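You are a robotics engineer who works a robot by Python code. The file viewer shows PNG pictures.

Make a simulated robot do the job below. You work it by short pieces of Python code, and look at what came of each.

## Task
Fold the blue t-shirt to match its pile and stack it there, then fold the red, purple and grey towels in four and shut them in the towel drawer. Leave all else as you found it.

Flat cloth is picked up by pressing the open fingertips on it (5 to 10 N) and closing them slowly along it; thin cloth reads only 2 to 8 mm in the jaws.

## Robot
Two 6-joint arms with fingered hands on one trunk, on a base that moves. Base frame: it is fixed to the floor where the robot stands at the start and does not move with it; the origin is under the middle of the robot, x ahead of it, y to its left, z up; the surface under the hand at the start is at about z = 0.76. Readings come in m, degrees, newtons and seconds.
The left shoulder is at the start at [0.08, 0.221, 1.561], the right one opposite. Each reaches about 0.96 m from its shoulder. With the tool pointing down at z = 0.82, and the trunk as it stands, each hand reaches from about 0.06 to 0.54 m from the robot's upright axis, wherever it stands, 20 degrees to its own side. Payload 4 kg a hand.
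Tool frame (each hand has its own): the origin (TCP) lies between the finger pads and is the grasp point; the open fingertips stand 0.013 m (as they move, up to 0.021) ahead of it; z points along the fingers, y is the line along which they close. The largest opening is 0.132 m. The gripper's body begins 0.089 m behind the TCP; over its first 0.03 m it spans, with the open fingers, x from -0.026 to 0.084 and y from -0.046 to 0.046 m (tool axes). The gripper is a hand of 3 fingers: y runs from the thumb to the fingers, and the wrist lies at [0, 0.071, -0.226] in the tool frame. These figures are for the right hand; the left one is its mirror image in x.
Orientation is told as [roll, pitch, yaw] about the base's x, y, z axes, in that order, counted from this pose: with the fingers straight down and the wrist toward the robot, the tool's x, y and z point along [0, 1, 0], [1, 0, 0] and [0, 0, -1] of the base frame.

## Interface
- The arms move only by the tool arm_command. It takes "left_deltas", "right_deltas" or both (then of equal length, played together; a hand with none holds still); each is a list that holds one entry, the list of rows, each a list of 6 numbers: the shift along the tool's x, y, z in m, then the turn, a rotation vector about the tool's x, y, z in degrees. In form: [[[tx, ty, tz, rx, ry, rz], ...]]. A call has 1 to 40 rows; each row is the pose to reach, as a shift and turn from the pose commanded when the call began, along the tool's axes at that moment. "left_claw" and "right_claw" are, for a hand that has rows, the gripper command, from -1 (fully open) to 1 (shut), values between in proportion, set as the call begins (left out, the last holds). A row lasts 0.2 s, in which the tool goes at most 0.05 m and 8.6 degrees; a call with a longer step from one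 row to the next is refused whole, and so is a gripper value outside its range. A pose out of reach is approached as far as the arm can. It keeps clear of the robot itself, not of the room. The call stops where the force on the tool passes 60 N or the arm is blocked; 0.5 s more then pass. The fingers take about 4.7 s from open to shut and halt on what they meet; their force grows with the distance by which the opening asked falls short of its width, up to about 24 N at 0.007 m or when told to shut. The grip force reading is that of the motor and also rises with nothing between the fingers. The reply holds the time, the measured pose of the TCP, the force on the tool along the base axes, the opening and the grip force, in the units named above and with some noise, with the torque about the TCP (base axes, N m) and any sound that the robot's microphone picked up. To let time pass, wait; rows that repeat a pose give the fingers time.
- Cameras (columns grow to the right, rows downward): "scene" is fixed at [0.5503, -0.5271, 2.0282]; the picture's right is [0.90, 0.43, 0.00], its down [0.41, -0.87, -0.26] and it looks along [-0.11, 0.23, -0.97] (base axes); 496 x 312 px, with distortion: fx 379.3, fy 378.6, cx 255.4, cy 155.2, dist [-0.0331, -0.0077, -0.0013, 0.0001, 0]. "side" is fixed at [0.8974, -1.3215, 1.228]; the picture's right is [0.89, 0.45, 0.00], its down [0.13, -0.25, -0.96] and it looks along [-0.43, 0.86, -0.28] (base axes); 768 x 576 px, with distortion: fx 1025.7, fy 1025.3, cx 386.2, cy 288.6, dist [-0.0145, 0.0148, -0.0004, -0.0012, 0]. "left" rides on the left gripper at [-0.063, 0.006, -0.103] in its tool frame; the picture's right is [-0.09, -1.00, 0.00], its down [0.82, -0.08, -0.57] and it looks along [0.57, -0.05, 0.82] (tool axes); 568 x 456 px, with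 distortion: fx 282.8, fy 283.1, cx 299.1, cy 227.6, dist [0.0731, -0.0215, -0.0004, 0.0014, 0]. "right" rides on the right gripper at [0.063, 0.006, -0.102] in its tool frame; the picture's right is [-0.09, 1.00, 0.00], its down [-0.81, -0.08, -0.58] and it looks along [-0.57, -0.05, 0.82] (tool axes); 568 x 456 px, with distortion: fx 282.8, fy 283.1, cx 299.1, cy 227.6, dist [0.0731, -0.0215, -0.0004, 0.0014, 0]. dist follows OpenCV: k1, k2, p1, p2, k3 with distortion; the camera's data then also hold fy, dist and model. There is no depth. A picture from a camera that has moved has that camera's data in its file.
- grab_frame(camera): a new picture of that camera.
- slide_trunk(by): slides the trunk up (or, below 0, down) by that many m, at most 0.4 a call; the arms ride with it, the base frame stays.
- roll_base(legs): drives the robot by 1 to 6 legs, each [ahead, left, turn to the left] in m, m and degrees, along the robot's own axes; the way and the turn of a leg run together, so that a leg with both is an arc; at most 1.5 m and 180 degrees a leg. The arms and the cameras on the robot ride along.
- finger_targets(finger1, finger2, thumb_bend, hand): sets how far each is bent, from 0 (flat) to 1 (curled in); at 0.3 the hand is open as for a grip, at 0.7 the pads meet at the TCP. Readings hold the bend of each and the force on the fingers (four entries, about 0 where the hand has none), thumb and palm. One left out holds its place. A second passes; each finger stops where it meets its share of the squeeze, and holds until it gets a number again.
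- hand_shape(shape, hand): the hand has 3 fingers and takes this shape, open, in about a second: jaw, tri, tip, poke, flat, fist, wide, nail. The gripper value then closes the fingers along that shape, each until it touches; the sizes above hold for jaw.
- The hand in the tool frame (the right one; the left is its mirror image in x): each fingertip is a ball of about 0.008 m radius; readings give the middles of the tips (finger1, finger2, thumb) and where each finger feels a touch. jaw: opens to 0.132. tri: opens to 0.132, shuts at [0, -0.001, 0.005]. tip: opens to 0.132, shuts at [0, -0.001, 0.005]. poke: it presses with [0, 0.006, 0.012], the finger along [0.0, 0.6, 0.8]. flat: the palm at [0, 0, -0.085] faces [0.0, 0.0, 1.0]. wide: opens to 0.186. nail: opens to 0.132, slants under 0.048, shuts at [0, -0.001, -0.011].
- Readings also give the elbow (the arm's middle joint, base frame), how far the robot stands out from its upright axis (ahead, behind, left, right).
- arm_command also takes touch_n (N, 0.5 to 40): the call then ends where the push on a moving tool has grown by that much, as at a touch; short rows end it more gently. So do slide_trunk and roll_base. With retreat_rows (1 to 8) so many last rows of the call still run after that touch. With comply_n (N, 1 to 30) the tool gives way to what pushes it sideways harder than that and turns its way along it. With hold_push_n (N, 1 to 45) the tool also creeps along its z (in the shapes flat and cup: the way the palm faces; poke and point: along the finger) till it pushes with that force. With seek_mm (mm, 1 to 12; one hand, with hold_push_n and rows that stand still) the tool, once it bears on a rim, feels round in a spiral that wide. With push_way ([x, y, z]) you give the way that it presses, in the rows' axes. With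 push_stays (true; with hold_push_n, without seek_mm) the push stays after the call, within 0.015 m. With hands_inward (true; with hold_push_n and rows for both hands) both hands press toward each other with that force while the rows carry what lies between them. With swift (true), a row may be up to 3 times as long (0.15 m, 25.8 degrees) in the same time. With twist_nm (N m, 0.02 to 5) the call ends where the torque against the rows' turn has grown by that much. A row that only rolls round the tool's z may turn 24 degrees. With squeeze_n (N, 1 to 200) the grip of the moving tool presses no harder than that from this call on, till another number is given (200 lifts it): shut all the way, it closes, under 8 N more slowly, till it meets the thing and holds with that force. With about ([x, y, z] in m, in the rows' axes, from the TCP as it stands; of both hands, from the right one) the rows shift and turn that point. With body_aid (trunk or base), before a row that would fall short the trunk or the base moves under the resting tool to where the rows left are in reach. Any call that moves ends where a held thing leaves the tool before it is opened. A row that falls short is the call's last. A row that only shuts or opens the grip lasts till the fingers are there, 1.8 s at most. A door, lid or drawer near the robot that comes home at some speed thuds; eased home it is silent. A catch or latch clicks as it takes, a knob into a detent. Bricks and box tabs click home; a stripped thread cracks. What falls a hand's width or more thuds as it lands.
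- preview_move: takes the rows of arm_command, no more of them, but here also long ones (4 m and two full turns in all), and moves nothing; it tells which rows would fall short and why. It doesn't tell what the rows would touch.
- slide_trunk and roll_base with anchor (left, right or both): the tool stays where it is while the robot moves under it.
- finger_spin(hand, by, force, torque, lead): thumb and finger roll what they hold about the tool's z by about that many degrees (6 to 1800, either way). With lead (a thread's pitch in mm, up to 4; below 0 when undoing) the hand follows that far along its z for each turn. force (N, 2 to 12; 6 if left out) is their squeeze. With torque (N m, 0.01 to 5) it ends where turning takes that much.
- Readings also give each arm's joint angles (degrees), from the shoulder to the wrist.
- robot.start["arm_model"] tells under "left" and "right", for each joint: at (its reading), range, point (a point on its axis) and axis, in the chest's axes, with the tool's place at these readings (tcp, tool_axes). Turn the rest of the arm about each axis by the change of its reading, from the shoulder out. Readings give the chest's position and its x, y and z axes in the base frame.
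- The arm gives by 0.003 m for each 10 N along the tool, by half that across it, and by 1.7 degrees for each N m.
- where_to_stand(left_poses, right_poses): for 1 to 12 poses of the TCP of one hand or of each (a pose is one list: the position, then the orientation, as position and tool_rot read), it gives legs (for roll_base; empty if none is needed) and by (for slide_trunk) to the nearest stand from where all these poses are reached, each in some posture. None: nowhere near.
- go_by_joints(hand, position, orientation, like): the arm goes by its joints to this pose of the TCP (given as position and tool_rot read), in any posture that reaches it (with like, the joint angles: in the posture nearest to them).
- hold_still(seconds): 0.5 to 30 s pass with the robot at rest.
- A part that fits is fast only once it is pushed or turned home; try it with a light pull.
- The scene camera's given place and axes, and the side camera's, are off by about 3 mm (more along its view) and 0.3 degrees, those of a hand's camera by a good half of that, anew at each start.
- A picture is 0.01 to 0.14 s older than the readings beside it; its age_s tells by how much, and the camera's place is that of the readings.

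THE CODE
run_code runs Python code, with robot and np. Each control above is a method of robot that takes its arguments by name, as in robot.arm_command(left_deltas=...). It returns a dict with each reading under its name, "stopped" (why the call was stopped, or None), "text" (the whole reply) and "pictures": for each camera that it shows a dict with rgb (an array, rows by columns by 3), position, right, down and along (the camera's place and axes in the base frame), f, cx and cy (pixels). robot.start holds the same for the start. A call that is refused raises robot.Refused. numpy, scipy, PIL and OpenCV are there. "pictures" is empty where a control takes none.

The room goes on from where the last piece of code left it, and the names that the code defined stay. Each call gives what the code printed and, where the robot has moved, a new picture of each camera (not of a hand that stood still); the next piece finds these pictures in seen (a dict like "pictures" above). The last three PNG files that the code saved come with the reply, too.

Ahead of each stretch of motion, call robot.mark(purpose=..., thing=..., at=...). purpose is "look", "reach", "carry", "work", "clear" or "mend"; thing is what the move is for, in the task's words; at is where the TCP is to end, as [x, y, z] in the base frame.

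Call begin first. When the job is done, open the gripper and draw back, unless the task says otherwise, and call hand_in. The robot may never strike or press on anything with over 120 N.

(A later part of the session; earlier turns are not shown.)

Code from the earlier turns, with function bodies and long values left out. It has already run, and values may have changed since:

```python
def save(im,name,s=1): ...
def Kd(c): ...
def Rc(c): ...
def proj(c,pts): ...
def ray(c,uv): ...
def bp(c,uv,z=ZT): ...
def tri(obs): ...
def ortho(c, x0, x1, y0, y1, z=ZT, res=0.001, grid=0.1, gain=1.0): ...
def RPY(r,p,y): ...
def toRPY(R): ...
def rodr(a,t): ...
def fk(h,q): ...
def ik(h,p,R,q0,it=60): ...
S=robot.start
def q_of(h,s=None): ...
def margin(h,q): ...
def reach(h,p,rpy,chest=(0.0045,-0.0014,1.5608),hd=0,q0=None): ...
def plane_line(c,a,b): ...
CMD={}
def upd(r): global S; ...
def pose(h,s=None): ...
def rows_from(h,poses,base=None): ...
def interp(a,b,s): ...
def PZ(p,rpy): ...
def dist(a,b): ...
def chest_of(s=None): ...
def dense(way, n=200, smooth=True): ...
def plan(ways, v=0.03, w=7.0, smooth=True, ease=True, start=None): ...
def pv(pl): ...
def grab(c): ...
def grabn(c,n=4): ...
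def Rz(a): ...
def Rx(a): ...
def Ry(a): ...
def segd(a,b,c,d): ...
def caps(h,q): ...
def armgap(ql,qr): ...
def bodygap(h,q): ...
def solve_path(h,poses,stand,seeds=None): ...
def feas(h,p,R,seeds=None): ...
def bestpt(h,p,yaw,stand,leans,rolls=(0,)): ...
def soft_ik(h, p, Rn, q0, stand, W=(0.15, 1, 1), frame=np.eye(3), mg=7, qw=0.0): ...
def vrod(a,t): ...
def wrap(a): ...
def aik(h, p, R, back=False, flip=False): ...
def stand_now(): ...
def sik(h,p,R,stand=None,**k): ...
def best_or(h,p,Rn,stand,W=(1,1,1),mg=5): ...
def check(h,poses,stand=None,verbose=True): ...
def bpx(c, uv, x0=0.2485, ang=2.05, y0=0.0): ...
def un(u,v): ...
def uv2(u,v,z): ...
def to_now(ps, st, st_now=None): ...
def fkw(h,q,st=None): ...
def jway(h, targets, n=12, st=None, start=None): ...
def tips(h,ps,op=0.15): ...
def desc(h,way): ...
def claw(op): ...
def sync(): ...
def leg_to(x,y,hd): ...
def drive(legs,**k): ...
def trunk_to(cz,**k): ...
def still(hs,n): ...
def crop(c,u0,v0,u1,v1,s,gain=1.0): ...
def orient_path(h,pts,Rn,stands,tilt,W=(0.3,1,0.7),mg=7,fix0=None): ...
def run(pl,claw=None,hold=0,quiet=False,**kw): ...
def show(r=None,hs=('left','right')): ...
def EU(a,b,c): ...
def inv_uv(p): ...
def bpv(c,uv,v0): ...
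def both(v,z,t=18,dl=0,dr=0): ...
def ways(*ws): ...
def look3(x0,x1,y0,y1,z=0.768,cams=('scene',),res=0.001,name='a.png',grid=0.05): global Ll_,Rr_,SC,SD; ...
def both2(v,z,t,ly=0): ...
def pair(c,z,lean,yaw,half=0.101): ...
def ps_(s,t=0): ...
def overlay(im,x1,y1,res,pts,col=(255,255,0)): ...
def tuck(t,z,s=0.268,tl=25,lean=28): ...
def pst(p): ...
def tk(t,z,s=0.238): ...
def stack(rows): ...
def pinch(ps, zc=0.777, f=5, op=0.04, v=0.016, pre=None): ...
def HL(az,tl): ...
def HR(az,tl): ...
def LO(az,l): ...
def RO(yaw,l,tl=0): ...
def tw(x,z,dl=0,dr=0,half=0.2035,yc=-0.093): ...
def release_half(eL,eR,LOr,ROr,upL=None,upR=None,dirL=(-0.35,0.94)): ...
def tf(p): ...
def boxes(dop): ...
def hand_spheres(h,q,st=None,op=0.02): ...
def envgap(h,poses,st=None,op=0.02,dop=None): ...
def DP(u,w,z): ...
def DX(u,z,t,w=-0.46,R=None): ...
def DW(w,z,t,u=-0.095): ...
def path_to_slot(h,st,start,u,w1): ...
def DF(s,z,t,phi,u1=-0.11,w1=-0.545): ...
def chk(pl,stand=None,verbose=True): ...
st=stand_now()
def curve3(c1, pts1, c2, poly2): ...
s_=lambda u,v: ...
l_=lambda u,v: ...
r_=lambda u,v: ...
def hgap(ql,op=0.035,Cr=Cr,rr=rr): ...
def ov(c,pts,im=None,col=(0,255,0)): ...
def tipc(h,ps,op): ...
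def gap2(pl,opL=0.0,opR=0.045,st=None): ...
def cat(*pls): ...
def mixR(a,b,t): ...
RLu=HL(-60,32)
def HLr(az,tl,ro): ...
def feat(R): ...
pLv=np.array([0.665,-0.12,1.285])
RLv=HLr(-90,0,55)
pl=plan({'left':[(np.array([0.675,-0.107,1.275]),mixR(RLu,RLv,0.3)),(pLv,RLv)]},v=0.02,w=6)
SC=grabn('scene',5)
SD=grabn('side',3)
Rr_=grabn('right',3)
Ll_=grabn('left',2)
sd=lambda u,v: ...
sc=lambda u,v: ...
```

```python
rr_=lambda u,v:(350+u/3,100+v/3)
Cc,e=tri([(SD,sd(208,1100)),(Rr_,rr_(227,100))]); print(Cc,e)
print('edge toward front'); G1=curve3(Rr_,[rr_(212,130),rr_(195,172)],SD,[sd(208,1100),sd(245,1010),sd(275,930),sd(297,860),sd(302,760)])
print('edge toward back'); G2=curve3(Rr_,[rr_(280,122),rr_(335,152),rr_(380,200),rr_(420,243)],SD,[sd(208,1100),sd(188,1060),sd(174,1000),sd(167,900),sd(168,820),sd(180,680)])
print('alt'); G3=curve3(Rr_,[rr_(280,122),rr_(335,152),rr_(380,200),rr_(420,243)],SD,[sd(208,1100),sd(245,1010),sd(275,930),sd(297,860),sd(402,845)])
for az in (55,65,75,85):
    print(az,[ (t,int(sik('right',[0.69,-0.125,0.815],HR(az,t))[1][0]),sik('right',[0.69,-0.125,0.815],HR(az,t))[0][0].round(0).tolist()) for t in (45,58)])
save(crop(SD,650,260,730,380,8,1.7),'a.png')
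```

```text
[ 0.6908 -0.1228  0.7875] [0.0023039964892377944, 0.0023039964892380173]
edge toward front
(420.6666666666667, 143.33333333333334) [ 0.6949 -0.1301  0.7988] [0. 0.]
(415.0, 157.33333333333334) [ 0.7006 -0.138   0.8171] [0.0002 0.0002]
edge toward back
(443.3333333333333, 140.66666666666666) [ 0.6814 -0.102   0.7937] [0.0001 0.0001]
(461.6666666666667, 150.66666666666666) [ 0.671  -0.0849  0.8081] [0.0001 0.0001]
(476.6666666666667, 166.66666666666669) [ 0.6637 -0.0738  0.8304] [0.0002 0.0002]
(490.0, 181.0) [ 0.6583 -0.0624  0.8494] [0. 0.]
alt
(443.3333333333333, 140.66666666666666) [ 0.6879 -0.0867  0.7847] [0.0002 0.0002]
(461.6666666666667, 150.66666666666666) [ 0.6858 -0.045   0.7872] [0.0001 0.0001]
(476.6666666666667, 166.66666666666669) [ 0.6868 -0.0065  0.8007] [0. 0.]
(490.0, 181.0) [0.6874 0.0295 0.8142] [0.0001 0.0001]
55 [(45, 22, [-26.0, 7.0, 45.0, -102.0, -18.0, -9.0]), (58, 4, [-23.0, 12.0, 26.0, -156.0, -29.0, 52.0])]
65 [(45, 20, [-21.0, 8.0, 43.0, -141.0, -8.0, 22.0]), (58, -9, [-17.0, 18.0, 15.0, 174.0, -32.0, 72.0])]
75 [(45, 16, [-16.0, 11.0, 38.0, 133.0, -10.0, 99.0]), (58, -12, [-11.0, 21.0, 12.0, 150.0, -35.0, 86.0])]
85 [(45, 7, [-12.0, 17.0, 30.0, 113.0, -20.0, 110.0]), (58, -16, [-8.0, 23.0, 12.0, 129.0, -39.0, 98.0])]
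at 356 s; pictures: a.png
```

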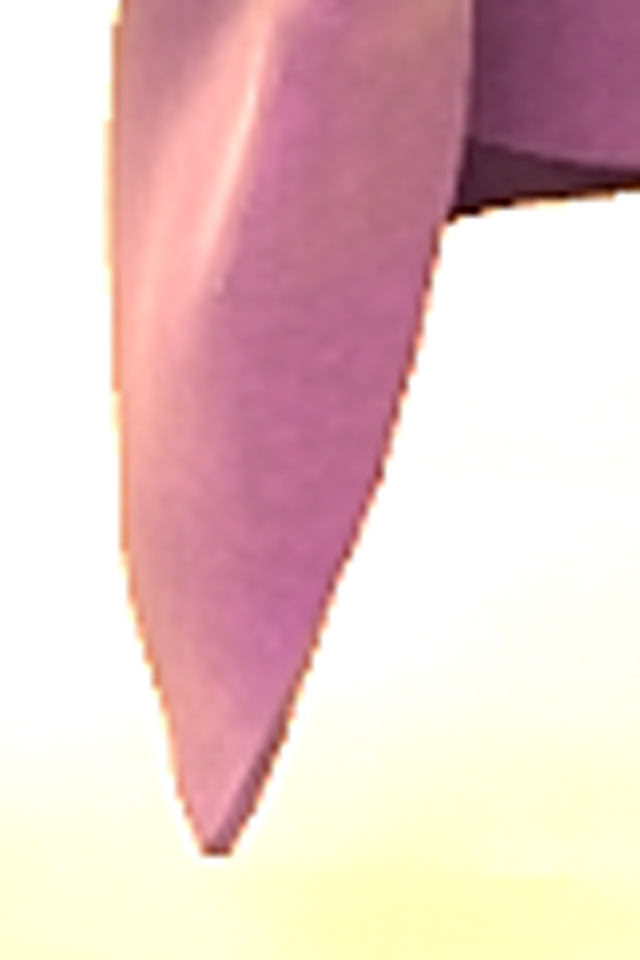

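```python
tipC=np.array([0.689,-0.118,0.812])
towel=np.array([[0.626,-0.19,0.99],[0.66,-0.2,0.985],[0.69,-0.2,0.98],[0.725,-0.183,0.96],[0.72,-0.175,0.92],[0.71,-0.16,0.87],[0.658,-0.062,0.85],[0.68,-0.06,0.88],[0.68,-0.11,0.9],[0.63,-0.14,1.0],[0.65,-0.08,1.0],[0.64,-0.17,1.08]])
for az,tl in ((45,48),(52,48),(58,45),(58,50),(-20,48),(-30,48),(-30,55)):
    R=HR(az,tl); g=tipC-0.005*R[:,2]; hd=np.array([np.cos(np.radians(az)),np.sin(np.radians(az)),-0.25])
    pl=plan({'right':[(g-0.07*hd,R),(g,R)]},v=0.025)
    q,m=sik('right',np.array([p for p,_ in pl['right']]),np.array([r for _,r in pl['right']]))
    C_,r_=hand_spheres('right',q[-1],None,0.07); d=(np.linalg.norm(C_[:,None]-towel[None],axis=2)-r_[:,None]).min(0)
    print(az,tl,'m',m.min().round(0),'jump',np.abs(np.diff(q,axis=0)).max().round(0),len(q),q[-1].round(0),d.round(3))
```

```text
45 48 m 20.0 jump 13.0 14 [-32.   7.  42. -97. -30.  -2.] [0.03  0.046 0.059 0.07  0.05  0.029 0.029 0.058 0.042 0.043 0.091 0.078]
52 48 m 21.0 jump 18.0 14 [ -28.    7.   43. -108.  -22.    2.] [0.026 0.04  0.053 0.064 0.043 0.028 0.03  0.06  0.043 0.044 0.097 0.074]
58 45 m 23.0 jump 19.0 14 [ -25.    7.   45. -106.  -15.   -7.] [0.014 0.029 0.043 0.053 0.032 0.026 0.032 0.062 0.04  0.038 0.095 0.059]
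58 50 m 18.0 jump 49.0 14 [ -24.    8.   40. -135.  -17.   25.] [0.029 0.04  0.052 0.061 0.04  0.029 0.032 0.062 0.047 0.053 0.106 0.087]
-20 48 m -28.0 jump 24.0 18 [-50.  32.  12. -49. -85.  22.] [0.05  0.074 0.093 0.109 0.081 0.046 0.02  0.017 0.024 0.031 0.044 0.11 ]
-30 48 m -34.0 jump 23.0 19 [-49.  34.  12. -42. -91.  26.] [0.048 0.074 0.094 0.097 0.064 0.036 0.036 0.024 0.015 0.025 0.037 0.101]
-30 55 m -39.0 jump 33.0 19 [-51.  32.  12. -46. -94.  32.] [0.051 0.079 0.101 0.085 0.055 0.04  0.046 0.035 0.015 0.032 0.049 0.104]
at 356 s; pictures: none, as the robot has not moved
```

```python
for pL,azL,tl,ro in (([0.66,-0.2,1.285],-108,0,55),([0.66,-0.2,1.285],-112,0,58),([0.66,-0.23,1.285],-114,0,58),([0.66,-0.23,1.285],-118,10,58),([0.62,-0.25,1.285],-118,0,58)):
    pL=np.array(pL); R=HLr(azL,tl,ro); q,m=sik('left',pL,R); A_=Rz(azL+90)
    tp=pL+A_@(np.array([0.686,-0.113,0.815])-pLv); tw_=pL+(towel-pLv)@A_.T
    print(pL,azL,m.round(0),q[0].round(0),'tip',tp.round(3),'plane',118+azL+90)
    for az,t in ((50,46),(56,46),(62,46),(62,42)):
        R=HR(az,t); g=tp-0.005*R[:,2]; q,m=sik('right',np.array([g-0.06*np.array([0,1,-0.2]),g]),np.array([R,R]))
        C_,r_=hand_spheres('right',q[-1],None,0.06); d=(np.linalg.norm(C_[:,None]-tw_[None],axis=2)-r_[:,None]).min()
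        print('    ',az,t,m.round(0),q.round(0).tolist(),round(d,3))
```

```text
[ 0.66  -0.2    1.285] -108 [17.] [ -47.   -8.  130.  -50.  -38. -139.] tip [ 0.682 -0.2    0.815] plane 100
     50 46 [38. 32.] [[-3.0, -4.0, 61.0, -116.0, -3.0, -4.0], [-15.0, -1.0, 54.0, -104.0, -13.0, -9.0]] 0.009
     56 46 [37. 31.] [[0.0, -3.0, 59.0, 102.0, -6.0, 133.0], [-12.0, 0.0, 53.0, -132.0, -6.0, 14.0]] 0.006
     62 46 [35. 20.] [[3.0, -1.0, 57.0, 93.0, -13.0, 137.0], [-8.0, 1.0, 52.0, 144.0, -6.0, 92.0]] 0.009
     62 42 [11. 33.] [[1.0, -2.0, 60.0, 67.0, -10.0, 161.0], [-10.0, 1.0, 55.0, 9.0, -1.0, -134.0]] 0.004
[ 0.66  -0.2    1.285] -112 [17.] [ -44.  -11.  130.  -48.  -30. -139.] tip [ 0.682 -0.201  0.815] plane 96
     50 46 [39. 32.] [[-3.0, -4.0, 61.0, -119.0, -3.0, -2.0], [-15.0, -1.0, 54.0, -105.0, -13.0, -9.0]] 0.007
     56 46 [37. 30.] [[0.0, -3.0, 59.0, 101.0, -6.0, 133.0], [-12.0, -0.0, 53.0, -134.0, -6.0, 15.0]] 0.005
     62 46 [35. 22.] [[3.0, -1.0, 57.0, 92.0, -13.0, 137.0], [-8.0, 1.0, 52.0, 142.0, -6.0, 94.0]] 0.004
     62 42 [11. 17.] [[1.0, -2.0, 60.0, 67.0, -10.0, 161.0], [-10.0, 1.0, 55.0, 29.0, -1.0, -155.0]] -0.004
[ 0.66  -0.23   1.285] -114 [19.] [ -47.   -8.  128.  -49.  -30. -139.] tip [ 0.682 -0.232  0.815] plane 94
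     50 46 [39. 34.] [[3.0, -4.0, 61.0, 111.0, -3.0, 125.0], [-9.0, -2.0, 56.0, -117.0, -8.0, 0.0]] 0.005
     56 46 [34. -6.] [[7.0, -3.0, 59.0, 94.0, -11.0, 138.0], [-5.0, -1.0, 54.0, 170.0, -4.0, 68.0]] 0.009
     62 46 [34. 30.] [[9.0, -0.0, 56.0, 89.0, -18.0, 137.0], [-2.0, 1.0, 52.0, 115.0, -9.0, 117.0]] 0.002
     62 42 [19. 21.] [[7.0, -1.0, 60.0, 72.0, -15.0, 153.0], [-4.0, 0.0, 56.0, 81.0, -5.0, 151.0]] -0.003
[ 0.66  -0.23   1.285] -118 [18.] [ -42.   -9.  129.  -36.  -26. -139.] tip [ 0.682 -0.234  0.815] plane 90
     50 46 [39. 34.] [[4.0, -4.0, 61.0, 109.0, -4.0, 127.0], [-9.0, -2.0, 56.0, -118.0, -8.0, 1.0]] 0.004
     56 46 [34. -3.] [[7.0, -3.0, 59.0, 93.0, -11.0, 138.0], [-5.0, -1.0, 54.0, 167.0, -4.0, 71.0]] 0.004
     62 46 [34. 30.] [[10.0, -0.0, 56.0, 89.0, -18.0, 137.0], [-2.0, 1.0, 52.0, 115.0, -10.0, 118.0]] -0.002
     62 42 [19. 22.] [[7.0, -1.0, 60.0, 72.0, -15.0, 153.0], [-4.0, 0.0, 56.0, 81.0, -5.0, 150.0]] -0.008
[ 0.62  -0.25   1.285] -118 [17.] [ -52.  -11.  130.  -51.  -31. -137.] tip [ 0.642 -0.254  0.815] plane 90
     50 46 [36. 32.] [[9.0, -10.0, 66.0, 97.0, -8.0, 136.0], [-5.0, -9.0, 62.0, -132.0, -6.0, 13.0]] 0.004
     56 46 [33. 32.] [[12.0, -8.0, 65.0, 89.0, -16.0, 139.0], [-1.0, -7.0, 61.0, 132.0, -6.0, 103.0]] 0.004
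     62 46 [34. 37.] [[15.0, -6.0, 62.0, 85.0, -23.0, 138.0], [2.0, -6.0, 60.0, 104.0, -13.0, 126.0]] -0.002
     62 42 [23. 23.] [[13.0, -7.0, 66.0, 73.0, -20.0, 149.0], [-0.0, -6.0, 63.0, 79.0, -8.0, 149.0]] -0.008
at 356 s; pictures: none, as the robot has not moved
```

```python
Lw=[(np.array([0.668,-0.215,1.268]),HLr(-112,0,58)),(np.array([0.645,-0.165,1.175]),HLr(-106,0,55)),(np.array([0.60,-0.04,1.03]),HLr(-86,0,45)),(np.array([0.555,0.115,0.895]),HLr(-62,5,35))]
pRw=np.array([0.64,-0.47,0.93]); RRw=HR(42,12)
Rw=[(CMD['right'][0]+(pRw-CMD['right'][0])*t,mixR(CMD['right'][1],RRw,t)) for t in (0.75,0.9,0.97,1.0)]
pl=plan({'left':Lw,'right':Rw},v=0.026,w=6)
print(chk(pl),len(pl['left'])); print(envgap('left',pl['left']),envgap('right',pl['right']))
q,m=sik('left',np.array([p for p,R in pl['left']]),np.array([R for p,R in pl['left']])); print(q[::2].round(0),m.round(0))
```

```text
left margin 15.8 (row 0/26) jump 7.8 body 0.11 worst q [ -47.  -10.  131.  -67.  -50. -128.] end [-18. -27.  89. -98. -43. -60.]
right margin 34.9 (row 23/26) jump 4.4 body 0.06 worst q [  16.   -8.   95.  -16.  -48. -137.] end [  16.   -8.   95.  -16.  -48. -137.]
  arm gap 0.162 body 0.057 first step 3
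True 26
{'top': (0.112, 25), 'front': (0.583, 21), 'wallL': (0.391, 18), 'wallR': (0.895, 7), 'floor': (0.492, 21), 'pile': (0.567, 8)} {'top': (0.155, 25), 'front': (0.486, 0), 'wallL': (0.216, 0), 'wallR': (0.502, 25), 'floor': (0.34, 25), 'pile': (0.174, 25)}
[[ -47.  -10.  131.  -67.  -50. -128.]
 [ -49.   -8.  128.  -64.  -43. -128.]
 [ -46.   -9.  126.  -54.  -29. -133.]
 [ -46.  -13.  123.  -66.  -30. -120.]
 [ -45.  -18.  120.  -78.  -29. -107.]
 [ -46.  -20.  117.  -84.  -36.  -99.]
 [ -46.  -23.  114.  -88.  -40.  -92.]
 [ -45.  -25.  111.  -90.  -44.  -87.]
 [ -43.  -26.  107.  -91.  -47.  -83.]
 [ -40.  -27.  103.  -92.  -49.  -76.]
 [ -35.  -28.   99.  -93.  -49.  -71.]
 [ -28.  -28.   95.  -95.  -48.  -65.]
 [ -20.  -27.   90.  -97.  -44.  -61.]] [16. 17. 19. 21. 21. 23. 24. 25. 27. 28. 30. 31. 33. 34. 36. 38. 40. 39.
 39. 38. 38. 38. 38. 38. 39. 39.]
at 356 s; pictures: none, as the robot has not moved
```

```python
robot.mark(purpose='work',thing='purple towel',at=Lw[-1][0].tolist())
run(pl)
look3(0.40,0.95,-0.5,0.2,cams=('scene',)); SD=grabn('side',2); save(crop(SD,400,200,768,520,3,1.3),'b.png')
```

```text
t 362.3 stopped  base [0.1673, -0.141, 0.3] cz 1.5833
  left [0.5545, 0.1149, 0.8954] [5.8, 34.6, -148.5] F [0.8, -1.2, -0.1] T [0.09, 0.06, 0.11] open 0.0 gf 24.1 q [-18, -28, 90, -97, -43, -60]
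  right [0.6393, -0.4701, 0.9304] [-12.1, -0.1, 132.0] F [0.3, -0.2, 0.8] T [0.04, 0.07, 0.0] open 0.046 gf 0.0 q [17, -9, 96, -16, -48, -137]
at 362 s; pictures: scene, right, left, side, a.png, b.png
```

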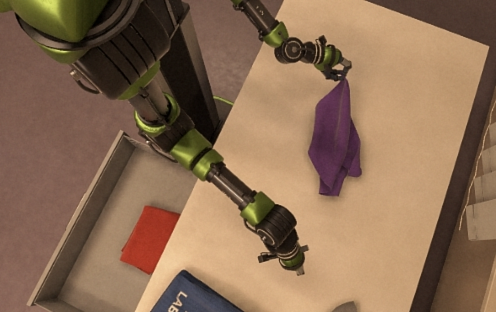

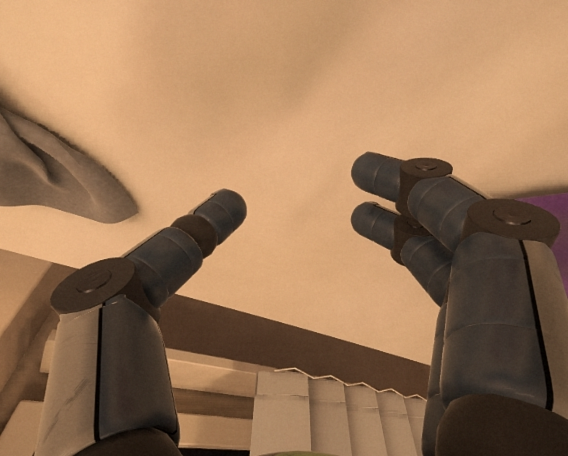

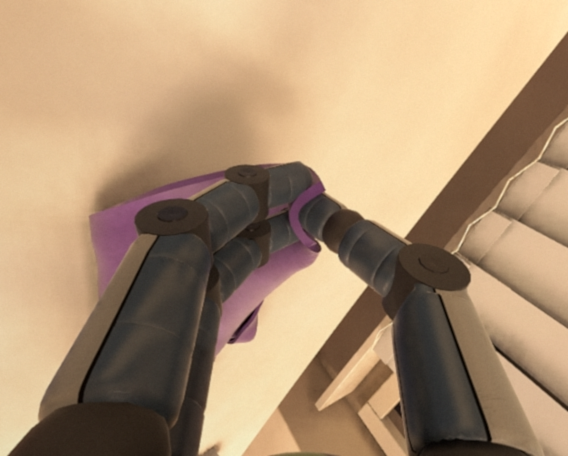

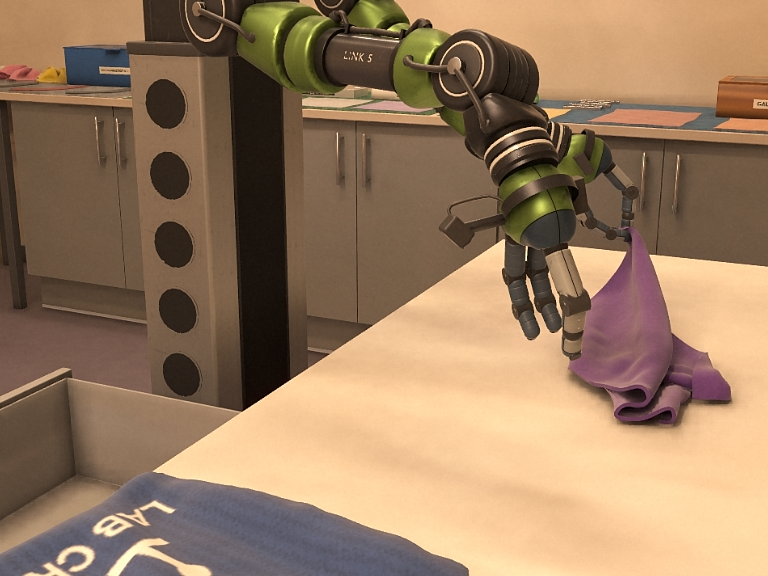

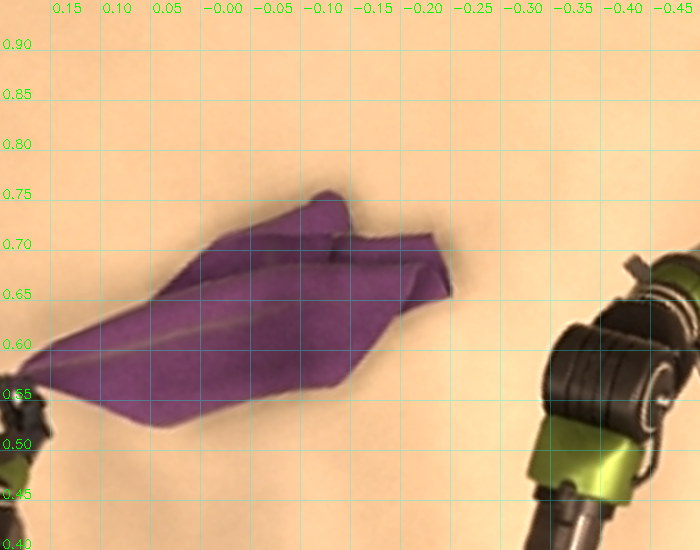

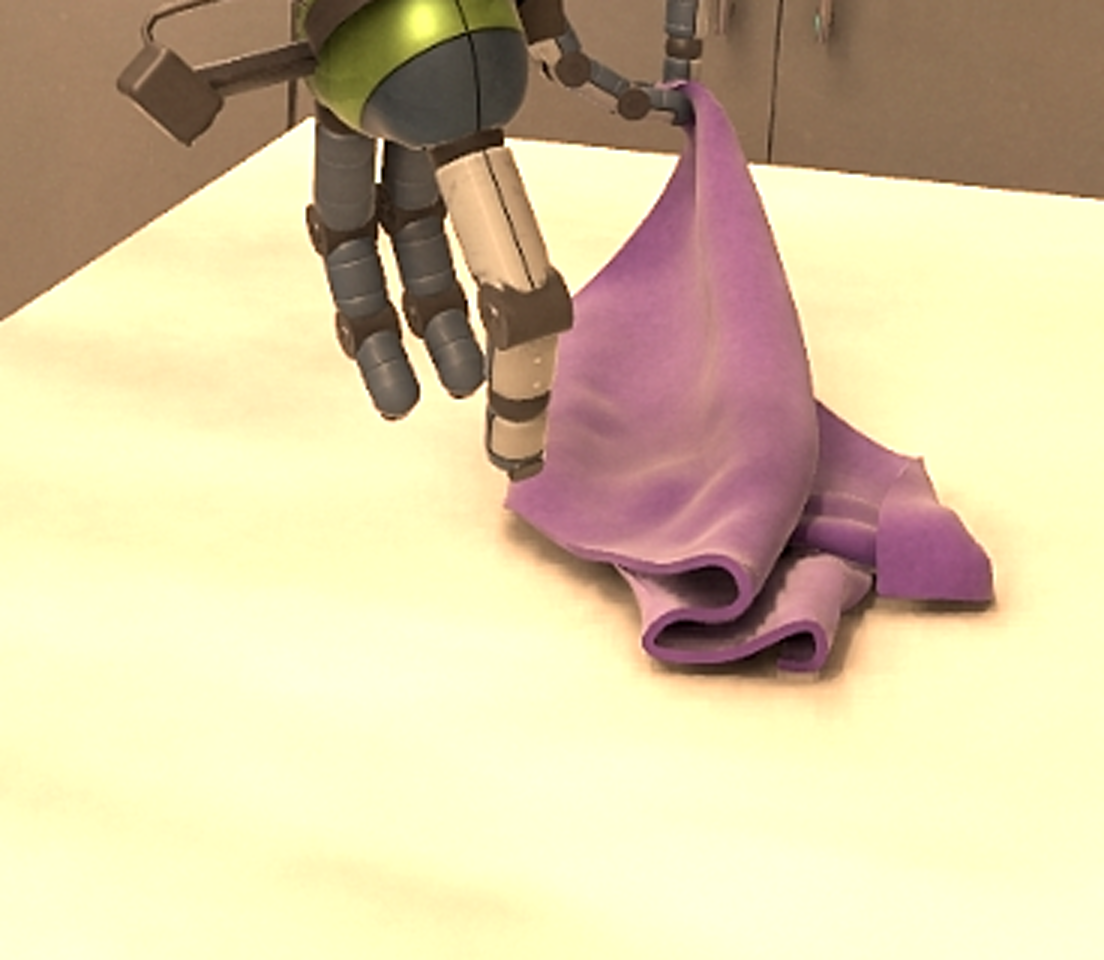

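```python
SD=grabn('side',6); SC=grabn('scene',8); Ll_=grabn('left',3)
save(crop(SD,600,310,750,435,9,1.5),'a.png')
save(stack([[crop(SC,305,130,375,205,11,1.6),crop(Ll_,190,260,290,370,6,1.1)]]),'b.png')
```

```text
at 362 s; pictures: a.png, b.png
```

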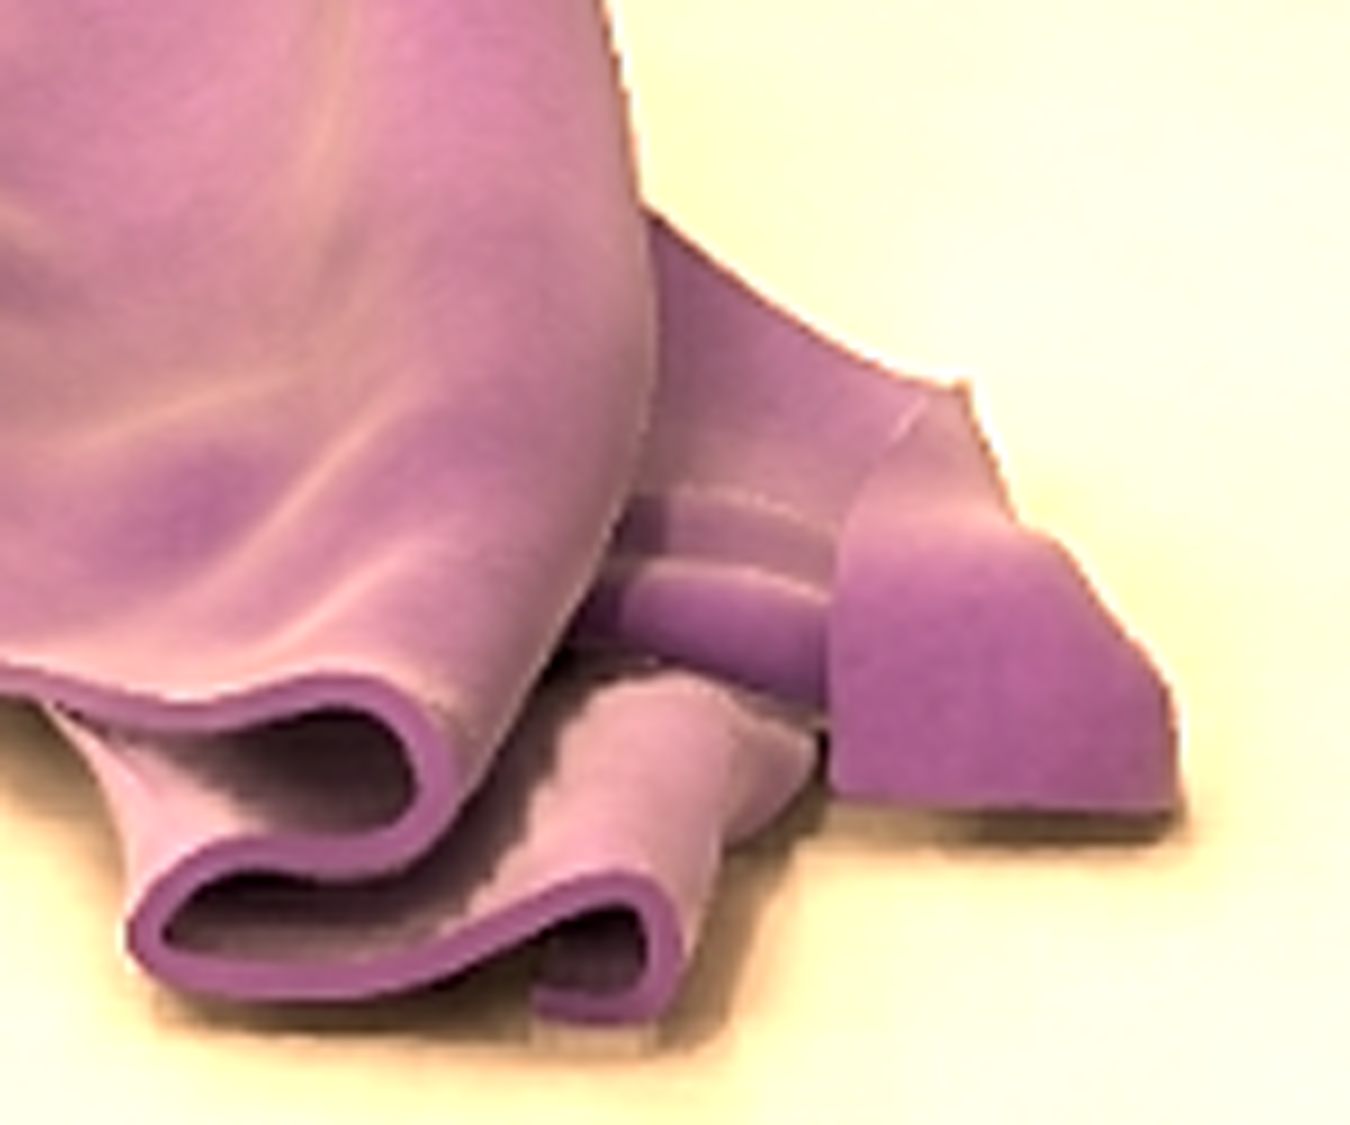

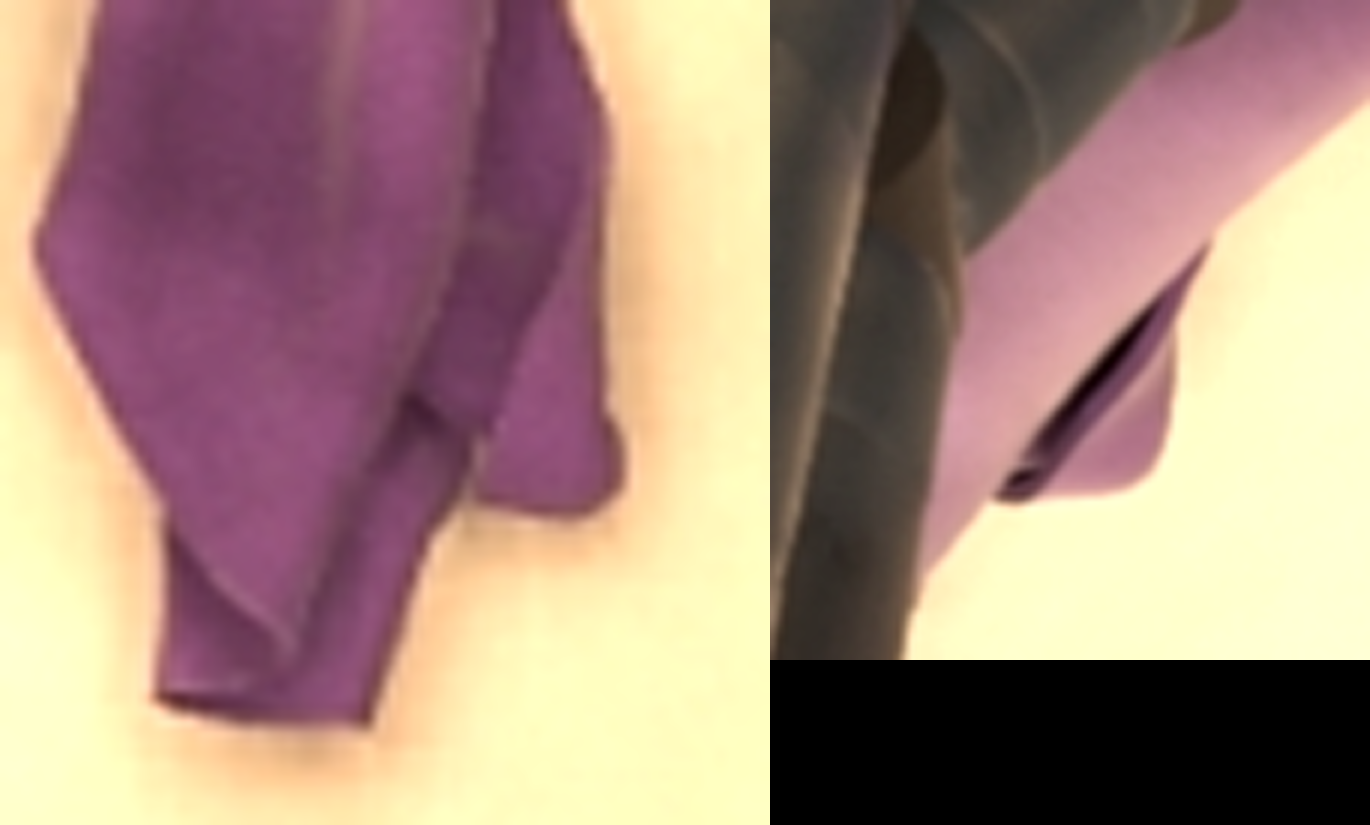

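```python
sd=lambda u,v:(600+u/9-0.44,310+v/9-0.44); sc=lambda u,v:(305+u/11-0.45,130+v/11-0.45); lf=lambda u,v:(190+(u-770)/6-0.42,260+v/6-0.42)
print("D'",tri([(SD,sd(832,798)),(SC,sc(477,503))]))
print('right bottom',tri([(SD,sd(1180,808)),(SC,sc(612,500))]),tri([(SD,sd(1172,700)),(SC,sc(622,460))]))
print('edge'); E=curve3(SD,[sd(832,700),sd(833,600),sd(845,520),sd(880,455),sd(920,410),sd(960,388)],SC,[sc(477,503),sc(492,430),sc(515,340),sc(550,270),sc(580,200),sc(605,140)])
print('wrinkle',tri([(SD,sd(825,700)),(SC,sc(480,437))]),tri([(SD,sd(600,640)),(SC,sc(415,402))]))
print('C part',tri([(SD,sd(810,750)),(SC,sc(470,470))]),tri([(SD,sd(675,950)),(SC,sc(372,722))]),tri([(SD,sd(130,930)),(SC,sc(157,697))]))
print(bp(SD,[sd(832,830),sd(1180,835)],0.76))
print(proj(Ll_,E),lf(1015,490),lf(1155,480),lf(1175,320))
```

```text
D' (array([ 0.7192, -0.1517,  0.7645]), [0.0024308975082433025, 0.002430897508243292])
right bottom (array([ 0.7589, -0.1319,  0.7629]), [0.0007220332535953621, 0.0007220332535953144]) (array([ 0.7553, -0.1223,  0.774 ]), [0.000674488815555637, 0.0006744888155555573])
edge
(692.0044444444444, 387.3377777777778) [ 0.718  -0.1559  0.7795] [0.0016 0.0016]
(692.1155555555555, 376.2266666666667) [ 0.7168 -0.1602  0.7946] [0.0008 0.0008]
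(693.4488888888889, 367.3377777777778) [ 0.7127 -0.1351  0.7965] [0. 0.]
(697.3377777777778, 360.11555555555555) [ 0.7103 -0.095   0.792 ] [0. 0.]
(701.7822222222221, 355.11555555555555) [ 0.7114 -0.0705  0.7907] [0. 0.]
(706.2266666666666, 352.6711111111111) [ 0.7123 -0.0419  0.7849] [0. 0.]
wrinkle (array([ 0.7129, -0.1332,  0.7704]), [0.0010112990348637224, 0.0010112990348636372]) (array([ 0.6865, -0.1339,  0.775 ]), [0.004517445081977843, 0.004517445081977826])
C part (array([ 0.7138, -0.1434,  0.7672]), [0.0016346053084151059, 0.0016346053084154155]) (array([ 0.7144, -0.231 ,  0.7725]), [0.002483801472110536, 0.0024838014721104626]) (array([ 0.6518, -0.2516,  0.7712]), [0.00297967375009703, 0.0029796737500971554])
[[ 0.7175 -0.1534  0.76  ]
 [ 0.7588 -0.1347  0.76  ]]
[[228.6354 347.5757]
 [231.0491 359.4953]
 [237.6426 348.291 ]
 [248.9343 323.7395]
 [258.2296 308.8721]
 [267.4375 288.4784]] (230.41333333333336, 341.24666666666667) (253.7466666666667, 339.58) (257.08, 312.9133333333333)
at 362 s; pictures: none, as the robot has not moved
```

```python
for az,t in ((20,0),(20,8),(20,15),(10,10),(30,10)):
    q,m=sik('right',[0.733,-0.142,0.783],HR(az,t)); print(az,t,m.round(0),q.round(0))
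RD=HR(20,10); preD=np.array([0.715,-0.165,0.845])
pl=plan({'right':[(np.array([0.675,-0.30,0.90]),mixR(CMD['right'][1],RD,0.6)),(preD,RD)]},v=0.03)
if chk(pl):
    robot.mark(purpose='reach',thing='purple towel',at=[0.733,-0.142,0.783])
    run(pl,claw={'right':claw(0.036)})
    Rr_=grabn('right',3); SD=grabn('side',3)
    save(crop(Rr_,130,0,480,300,3.5,1.7),'a.png')
```

```text
20 0 [-31.] [[-31.  37.  12. -43. -66. -55.]]
20 8 [-25.] [[-32.  36.  12. -48. -61. -46.]]
20 15 [-21.] [[-32.  34.  12. -53. -57. -37.]]
10 10 [-27.] [[-32.  36.  12. -45. -66. -38.]]
30 10 [-22.] [[-31.  34.  12. -54. -53. -48.]]
right margin 15.3 (row 12/13) jump 10.6 body 0.11 worst q [-31.  25.  37. -45. -69. -56.] end [-31.  25.  37. -45. -69. -56.]
  arm gap 0.132 body 0.110 first step 5
t 365.7 stopped  base [0.1673, -0.141, 0.3] cz 1.5833
  right [0.7144, -0.1645, 0.8449] [-10.1, 0.0, 110.0] F [0.6, -0.6, 0.5] T [0.08, 0.1, 0.0] open 0.0359 gf 0.0 q [-31, 23, 40, -44, -70, -56]
at 366 s; pictures: scene, right, side, a.png
```

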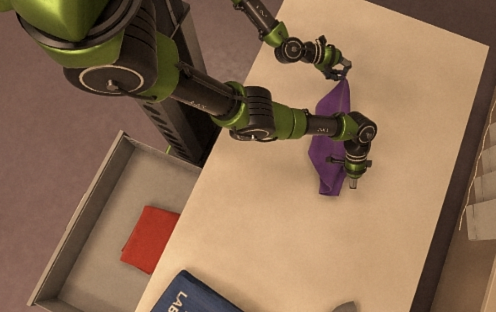

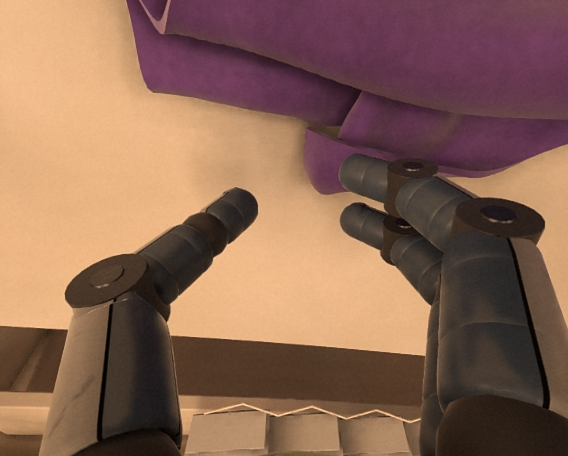

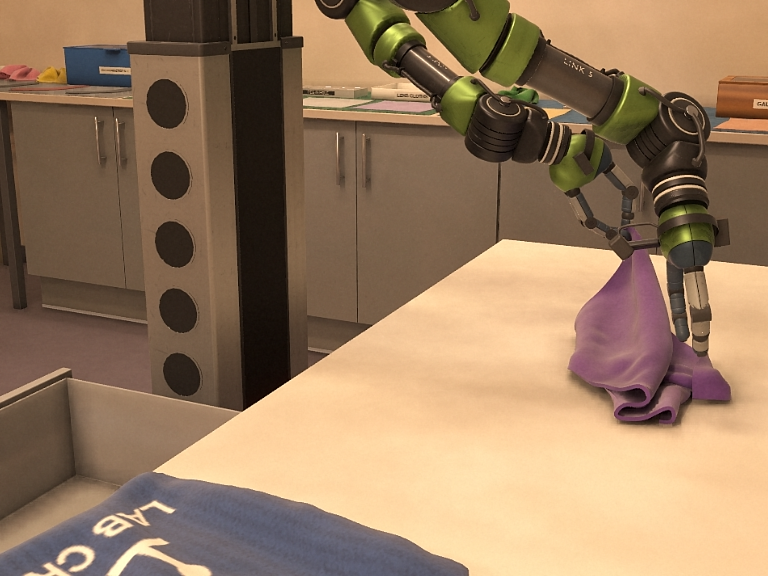

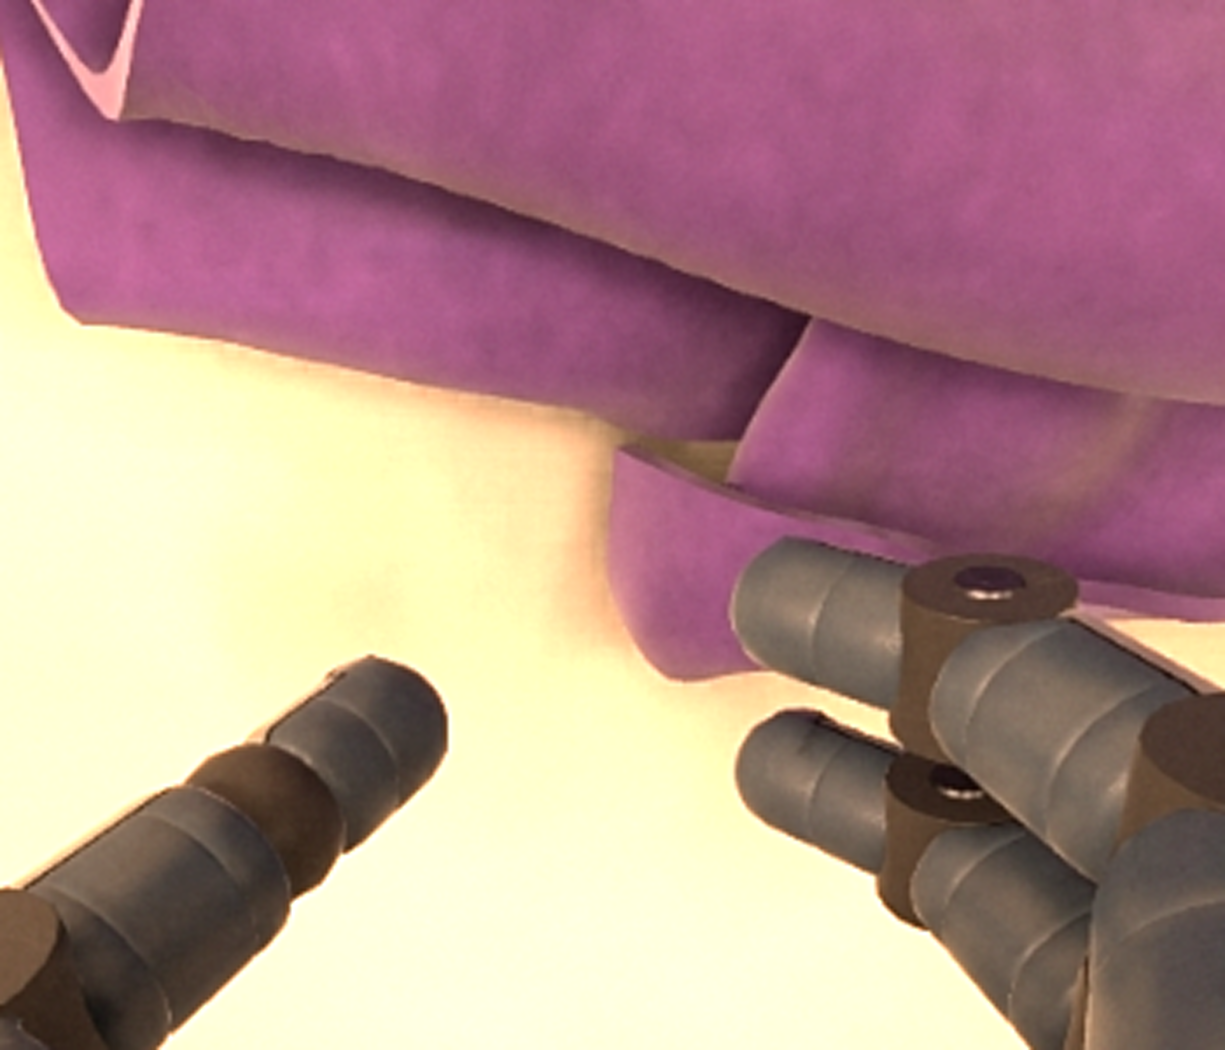

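```python
rf=lambda u,v:(130+u/3.5-0.36,v/3.5-0.36)
print("D'",tri([(SD,sd(832,798)),(Rr_,rf(620,448))]))
print('edge'); E=curve3(SD,[sd(832,750),sd(832,700),sd(833,600),sd(845,520),sd(880,455),sd(920,410)],Rr_,[rf(620,448),rf(670,470),rf(730,490),rf(800,512),rf(940,548),rf(1080,590),rf(1200,605)])
print('edge b'); E=curve3(Rr_,[rf(670,470),rf(730,490),rf(800,512),rf(940,548),rf(1080,590)],SD,[sd(832,798),sd(832,700),sd(833,600),sd(845,520),sd(880,455),sd(920,410),sd(960,388)])
print('short'); E2=curve3(SD,[sd(920,802),sd(1010,805),sd(1100,808),sd(1175,806)],Rr_,[rf(620,448),rf(610,520),rf(612,590),rf(635,645),rf(675,682)])
print('wrinkle'); W_=curve3(Rr_,[rf(728,482),rf(760,400),rf(810,320)],SD,[sd(828,705),sd(720,670),sd(600,640)])
W_=curve3(Rr_,[rf(728,482),rf(760,400),rf(810,320)],SD,[sd(828,600),sd(720,565),sd(600,570)])
```

```text
D' (array([ 0.7164, -0.1569,  0.7651]), [0.001395095233503963, 0.0013950952335037043])
edge
(692.0044444444444, 392.8933333333333) [ 0.7154 -0.1458  0.7682] [0. 0.]
(692.0044444444444, 387.3377777777778) [ 0.7138 -0.1397  0.7728] [0. 0.]
(692.1155555555555, 376.2266666666667) [ 0.7107 -0.1264  0.7818] [0. 0.]
(693.4488888888889, 367.3377777777778) [ 0.7086 -0.1086  0.7869] [0.0001 0.0001]
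(697.3377777777778, 360.11555555555555) [ 0.709  -0.0863  0.7889] [0. 0.]
(701.7822222222221, 355.11555555555555) [ 0.7093 -0.0564  0.7858] [0. 0.]
edge b
(321.06857142857143, 133.92571428571426) [ 0.7158 -0.1479  0.7668] [0. 0.]
(338.21142857142854, 139.64) [ 0.7135 -0.1381  0.7738] [0. 0.]
(358.21142857142854, 145.92571428571426) [ 0.7109 -0.1274  0.7812] [0. 0.]
(398.21142857142854, 156.21142857142857) [ 0.7086 -0.1043  0.7872] [0. 0.]
(438.21142857142854, 168.21142857142857) [ 0.7096 -0.0781  0.7889] [0. 0.]
short
(701.7822222222221, 398.6711111111111) [ 0.7286 -0.1555  0.7668] [0. 0.]
(711.7822222222221, 399.00444444444446) [ 0.7394 -0.1522  0.7671] [0. 0.]
(721.7822222222221, 399.3377777777778) [ 0.7499 -0.146   0.7664] [0.0001 0.0001]
(730.1155555555555, 399.11555555555555) [ 0.7582 -0.138   0.7652] [0. 0.]
wrinkle
(337.64, 137.3542857142857) [ 0.7132 -0.1384  0.7715] [0.0001 0.0001]
(346.7828571428571, 113.92571428571429) [ 0.6974 -0.1391  0.7744] [0. 0.]
(361.06857142857143, 91.06857142857143) [ 0.6842 -0.1363  0.7745] [0. 0.]
(337.64, 137.3542857142857) [ 0.7049 -0.1435  0.7895] [0. 0.]
(346.7828571428571, 113.92571428571429) [ 0.6919 -0.1434  0.7891] [0. 0.]
(361.06857142857143, 91.06857142857143) [ 0.6817 -0.1395  0.7854] [0.0007 0.0007]
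at 366 s; pictures: none, as the robot has not moved
```

```python
print({k:S[k] for k in S if 'right' in k and ('tip' in k or 'finger' in k)})
for yaw in (170,180,188):
    for l in (0,6):
        R=Ry(-l)@RPY(0,0,yaw)
        print(yaw,l,[(cz,int(sik('right',[0.729,-0.10,0.784],R,(st[0],st[1],st[2],cz))[1][0])) for cz in (1.583,1.55,1.53,1.50)],sik('right',[0.729,-0.10,0.784],R,(st[0],st[1],st[2],1.53))[0].round(0))
print('front lobe'); Fz=curve3(Rr_,[rf(700,285),rf(850,335),rf(950,368),rf(1100,395)],SC,[sc(290,680),sc(350,520),sc(410,390),sc(455,260),sc(480,130),sc(495,0)])
print('fold'); Fo=bp(SC,[sc(622,460),sc(607,380),sc(606,280),sc(606,150)],0.772); print(Fo)
```

```text
{'right_finger forces': [0.0, 0.0, 0.0, 0.0, 0.1, 0.0], 'right_fingertips': [[0.0122, 0.0263, 0.0052], [-0.0114, 0.0263, 0.0047], [0.0002, -0.0268, 0.0036]]}
170 0 [(1.583, -20), (1.55, -13), (1.53, 0), (1.5, 19)] [[-33.  33.  23. -50. -35. -99.]]
170 6 [(1.583, -19), (1.55, -11), (1.53, 8), (1.5, 24)] [[-34.  27.  31. -57. -36. -93.]]
180 0 [(1.583, -19), (1.55, -11), (1.53, 7), (1.5, 23)] [[ -32.   29.   29.  -43.  -30. -116.]]
180 6 [(1.583, -17), (1.55, -10), (1.53, 13), (1.5, 26)] [[ -33.   24.   35.  -53.  -30. -106.]]
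188 0 [(1.583, -18), (1.55, -11), (1.53, 10), (1.5, 24)] [[ -31.   27.   32.  -35.  -26. -130.]]
188 6 [(1.583, -16), (1.55, 0), (1.53, 15), (1.5, 28)] [[ -32.   23.   38.  -46.  -25. -119.]]
front lobe
(329.64, 81.06857142857143) [ 0.6899 -0.1502  0.7527] [0.0002 0.0002]
(372.4971428571429, 95.35428571428571) [ 0.6901 -0.1232  0.7565] [0.0001 0.0001]
(401.06857142857143, 104.78285714285714) [ 0.6877 -0.1088  0.7676] [0. 0.]
(443.92571428571426, 112.49714285714286) [ 0.6862 -0.0812  0.7662] [0.0002 0.0002]
fold
[[ 0.7563 -0.1215  0.772 ]
 [ 0.7428 -0.0996  0.772 ]
 [ 0.7309 -0.0697  0.772 ]
 [ 0.7155 -0.0299  0.772 ]]
at 366 s; pictures: none, as the robot has not moved
```

```python
RD=Ry(-5)@RPY(0,0,186); gD=np.array([0.729,-0.101,0.7845]); preD=gD+[0,0,0.06]
pl=plan({'right':[(np.array([0.722,-0.135,0.853]),mixR(CMD['right'][1],RD,0.5)),(preD,RD)]},v=0.03,w=8)
if chk(pl):
    robot.mark(purpose='reach',thing='purple towel',at=gD.tolist())
    run(pl,claw={'right':claw(0.049)})
    Rr_=grabn('right',3); SD=grabn('side',3)
    T=tipc('right',(gD,RD),0.049); print(T)
    save(crop(ov(Rr_,T),130,0,480,300,3.5,1.7),'a.png'); save(crop(ov(SD,T),600,290,768,435,7,1.5),'b.png')
```

```text
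right margin 17.2 (row 0/11) jump 7.6 body 0.19 worst q [-31.  24.  39. -45. -68. -59.] end [ -32.   22.   41.  -43.  -28. -122.]
  arm gap 0.120 body 0.186 first step 3
t 368.4 stopped  base [0.1673, -0.141, 0.3] cz 1.5833
  right [0.7294, -0.1006, 0.8446] [0.9, 4.9, -173.8] F [-0.6, -1.1, 0.2] T [0.16, -0.1, 0.04] open 0.0491 gf 0.1 q [-32, 22, 42, -42, -29, -122]
[[ 0.6985 -0.1163  0.7768]
 [ 0.696  -0.0925  0.7766]
 [ 0.7625 -0.0975  0.7834]]
at 368 s; pictures: scene, right, side, a.png, b.png
```

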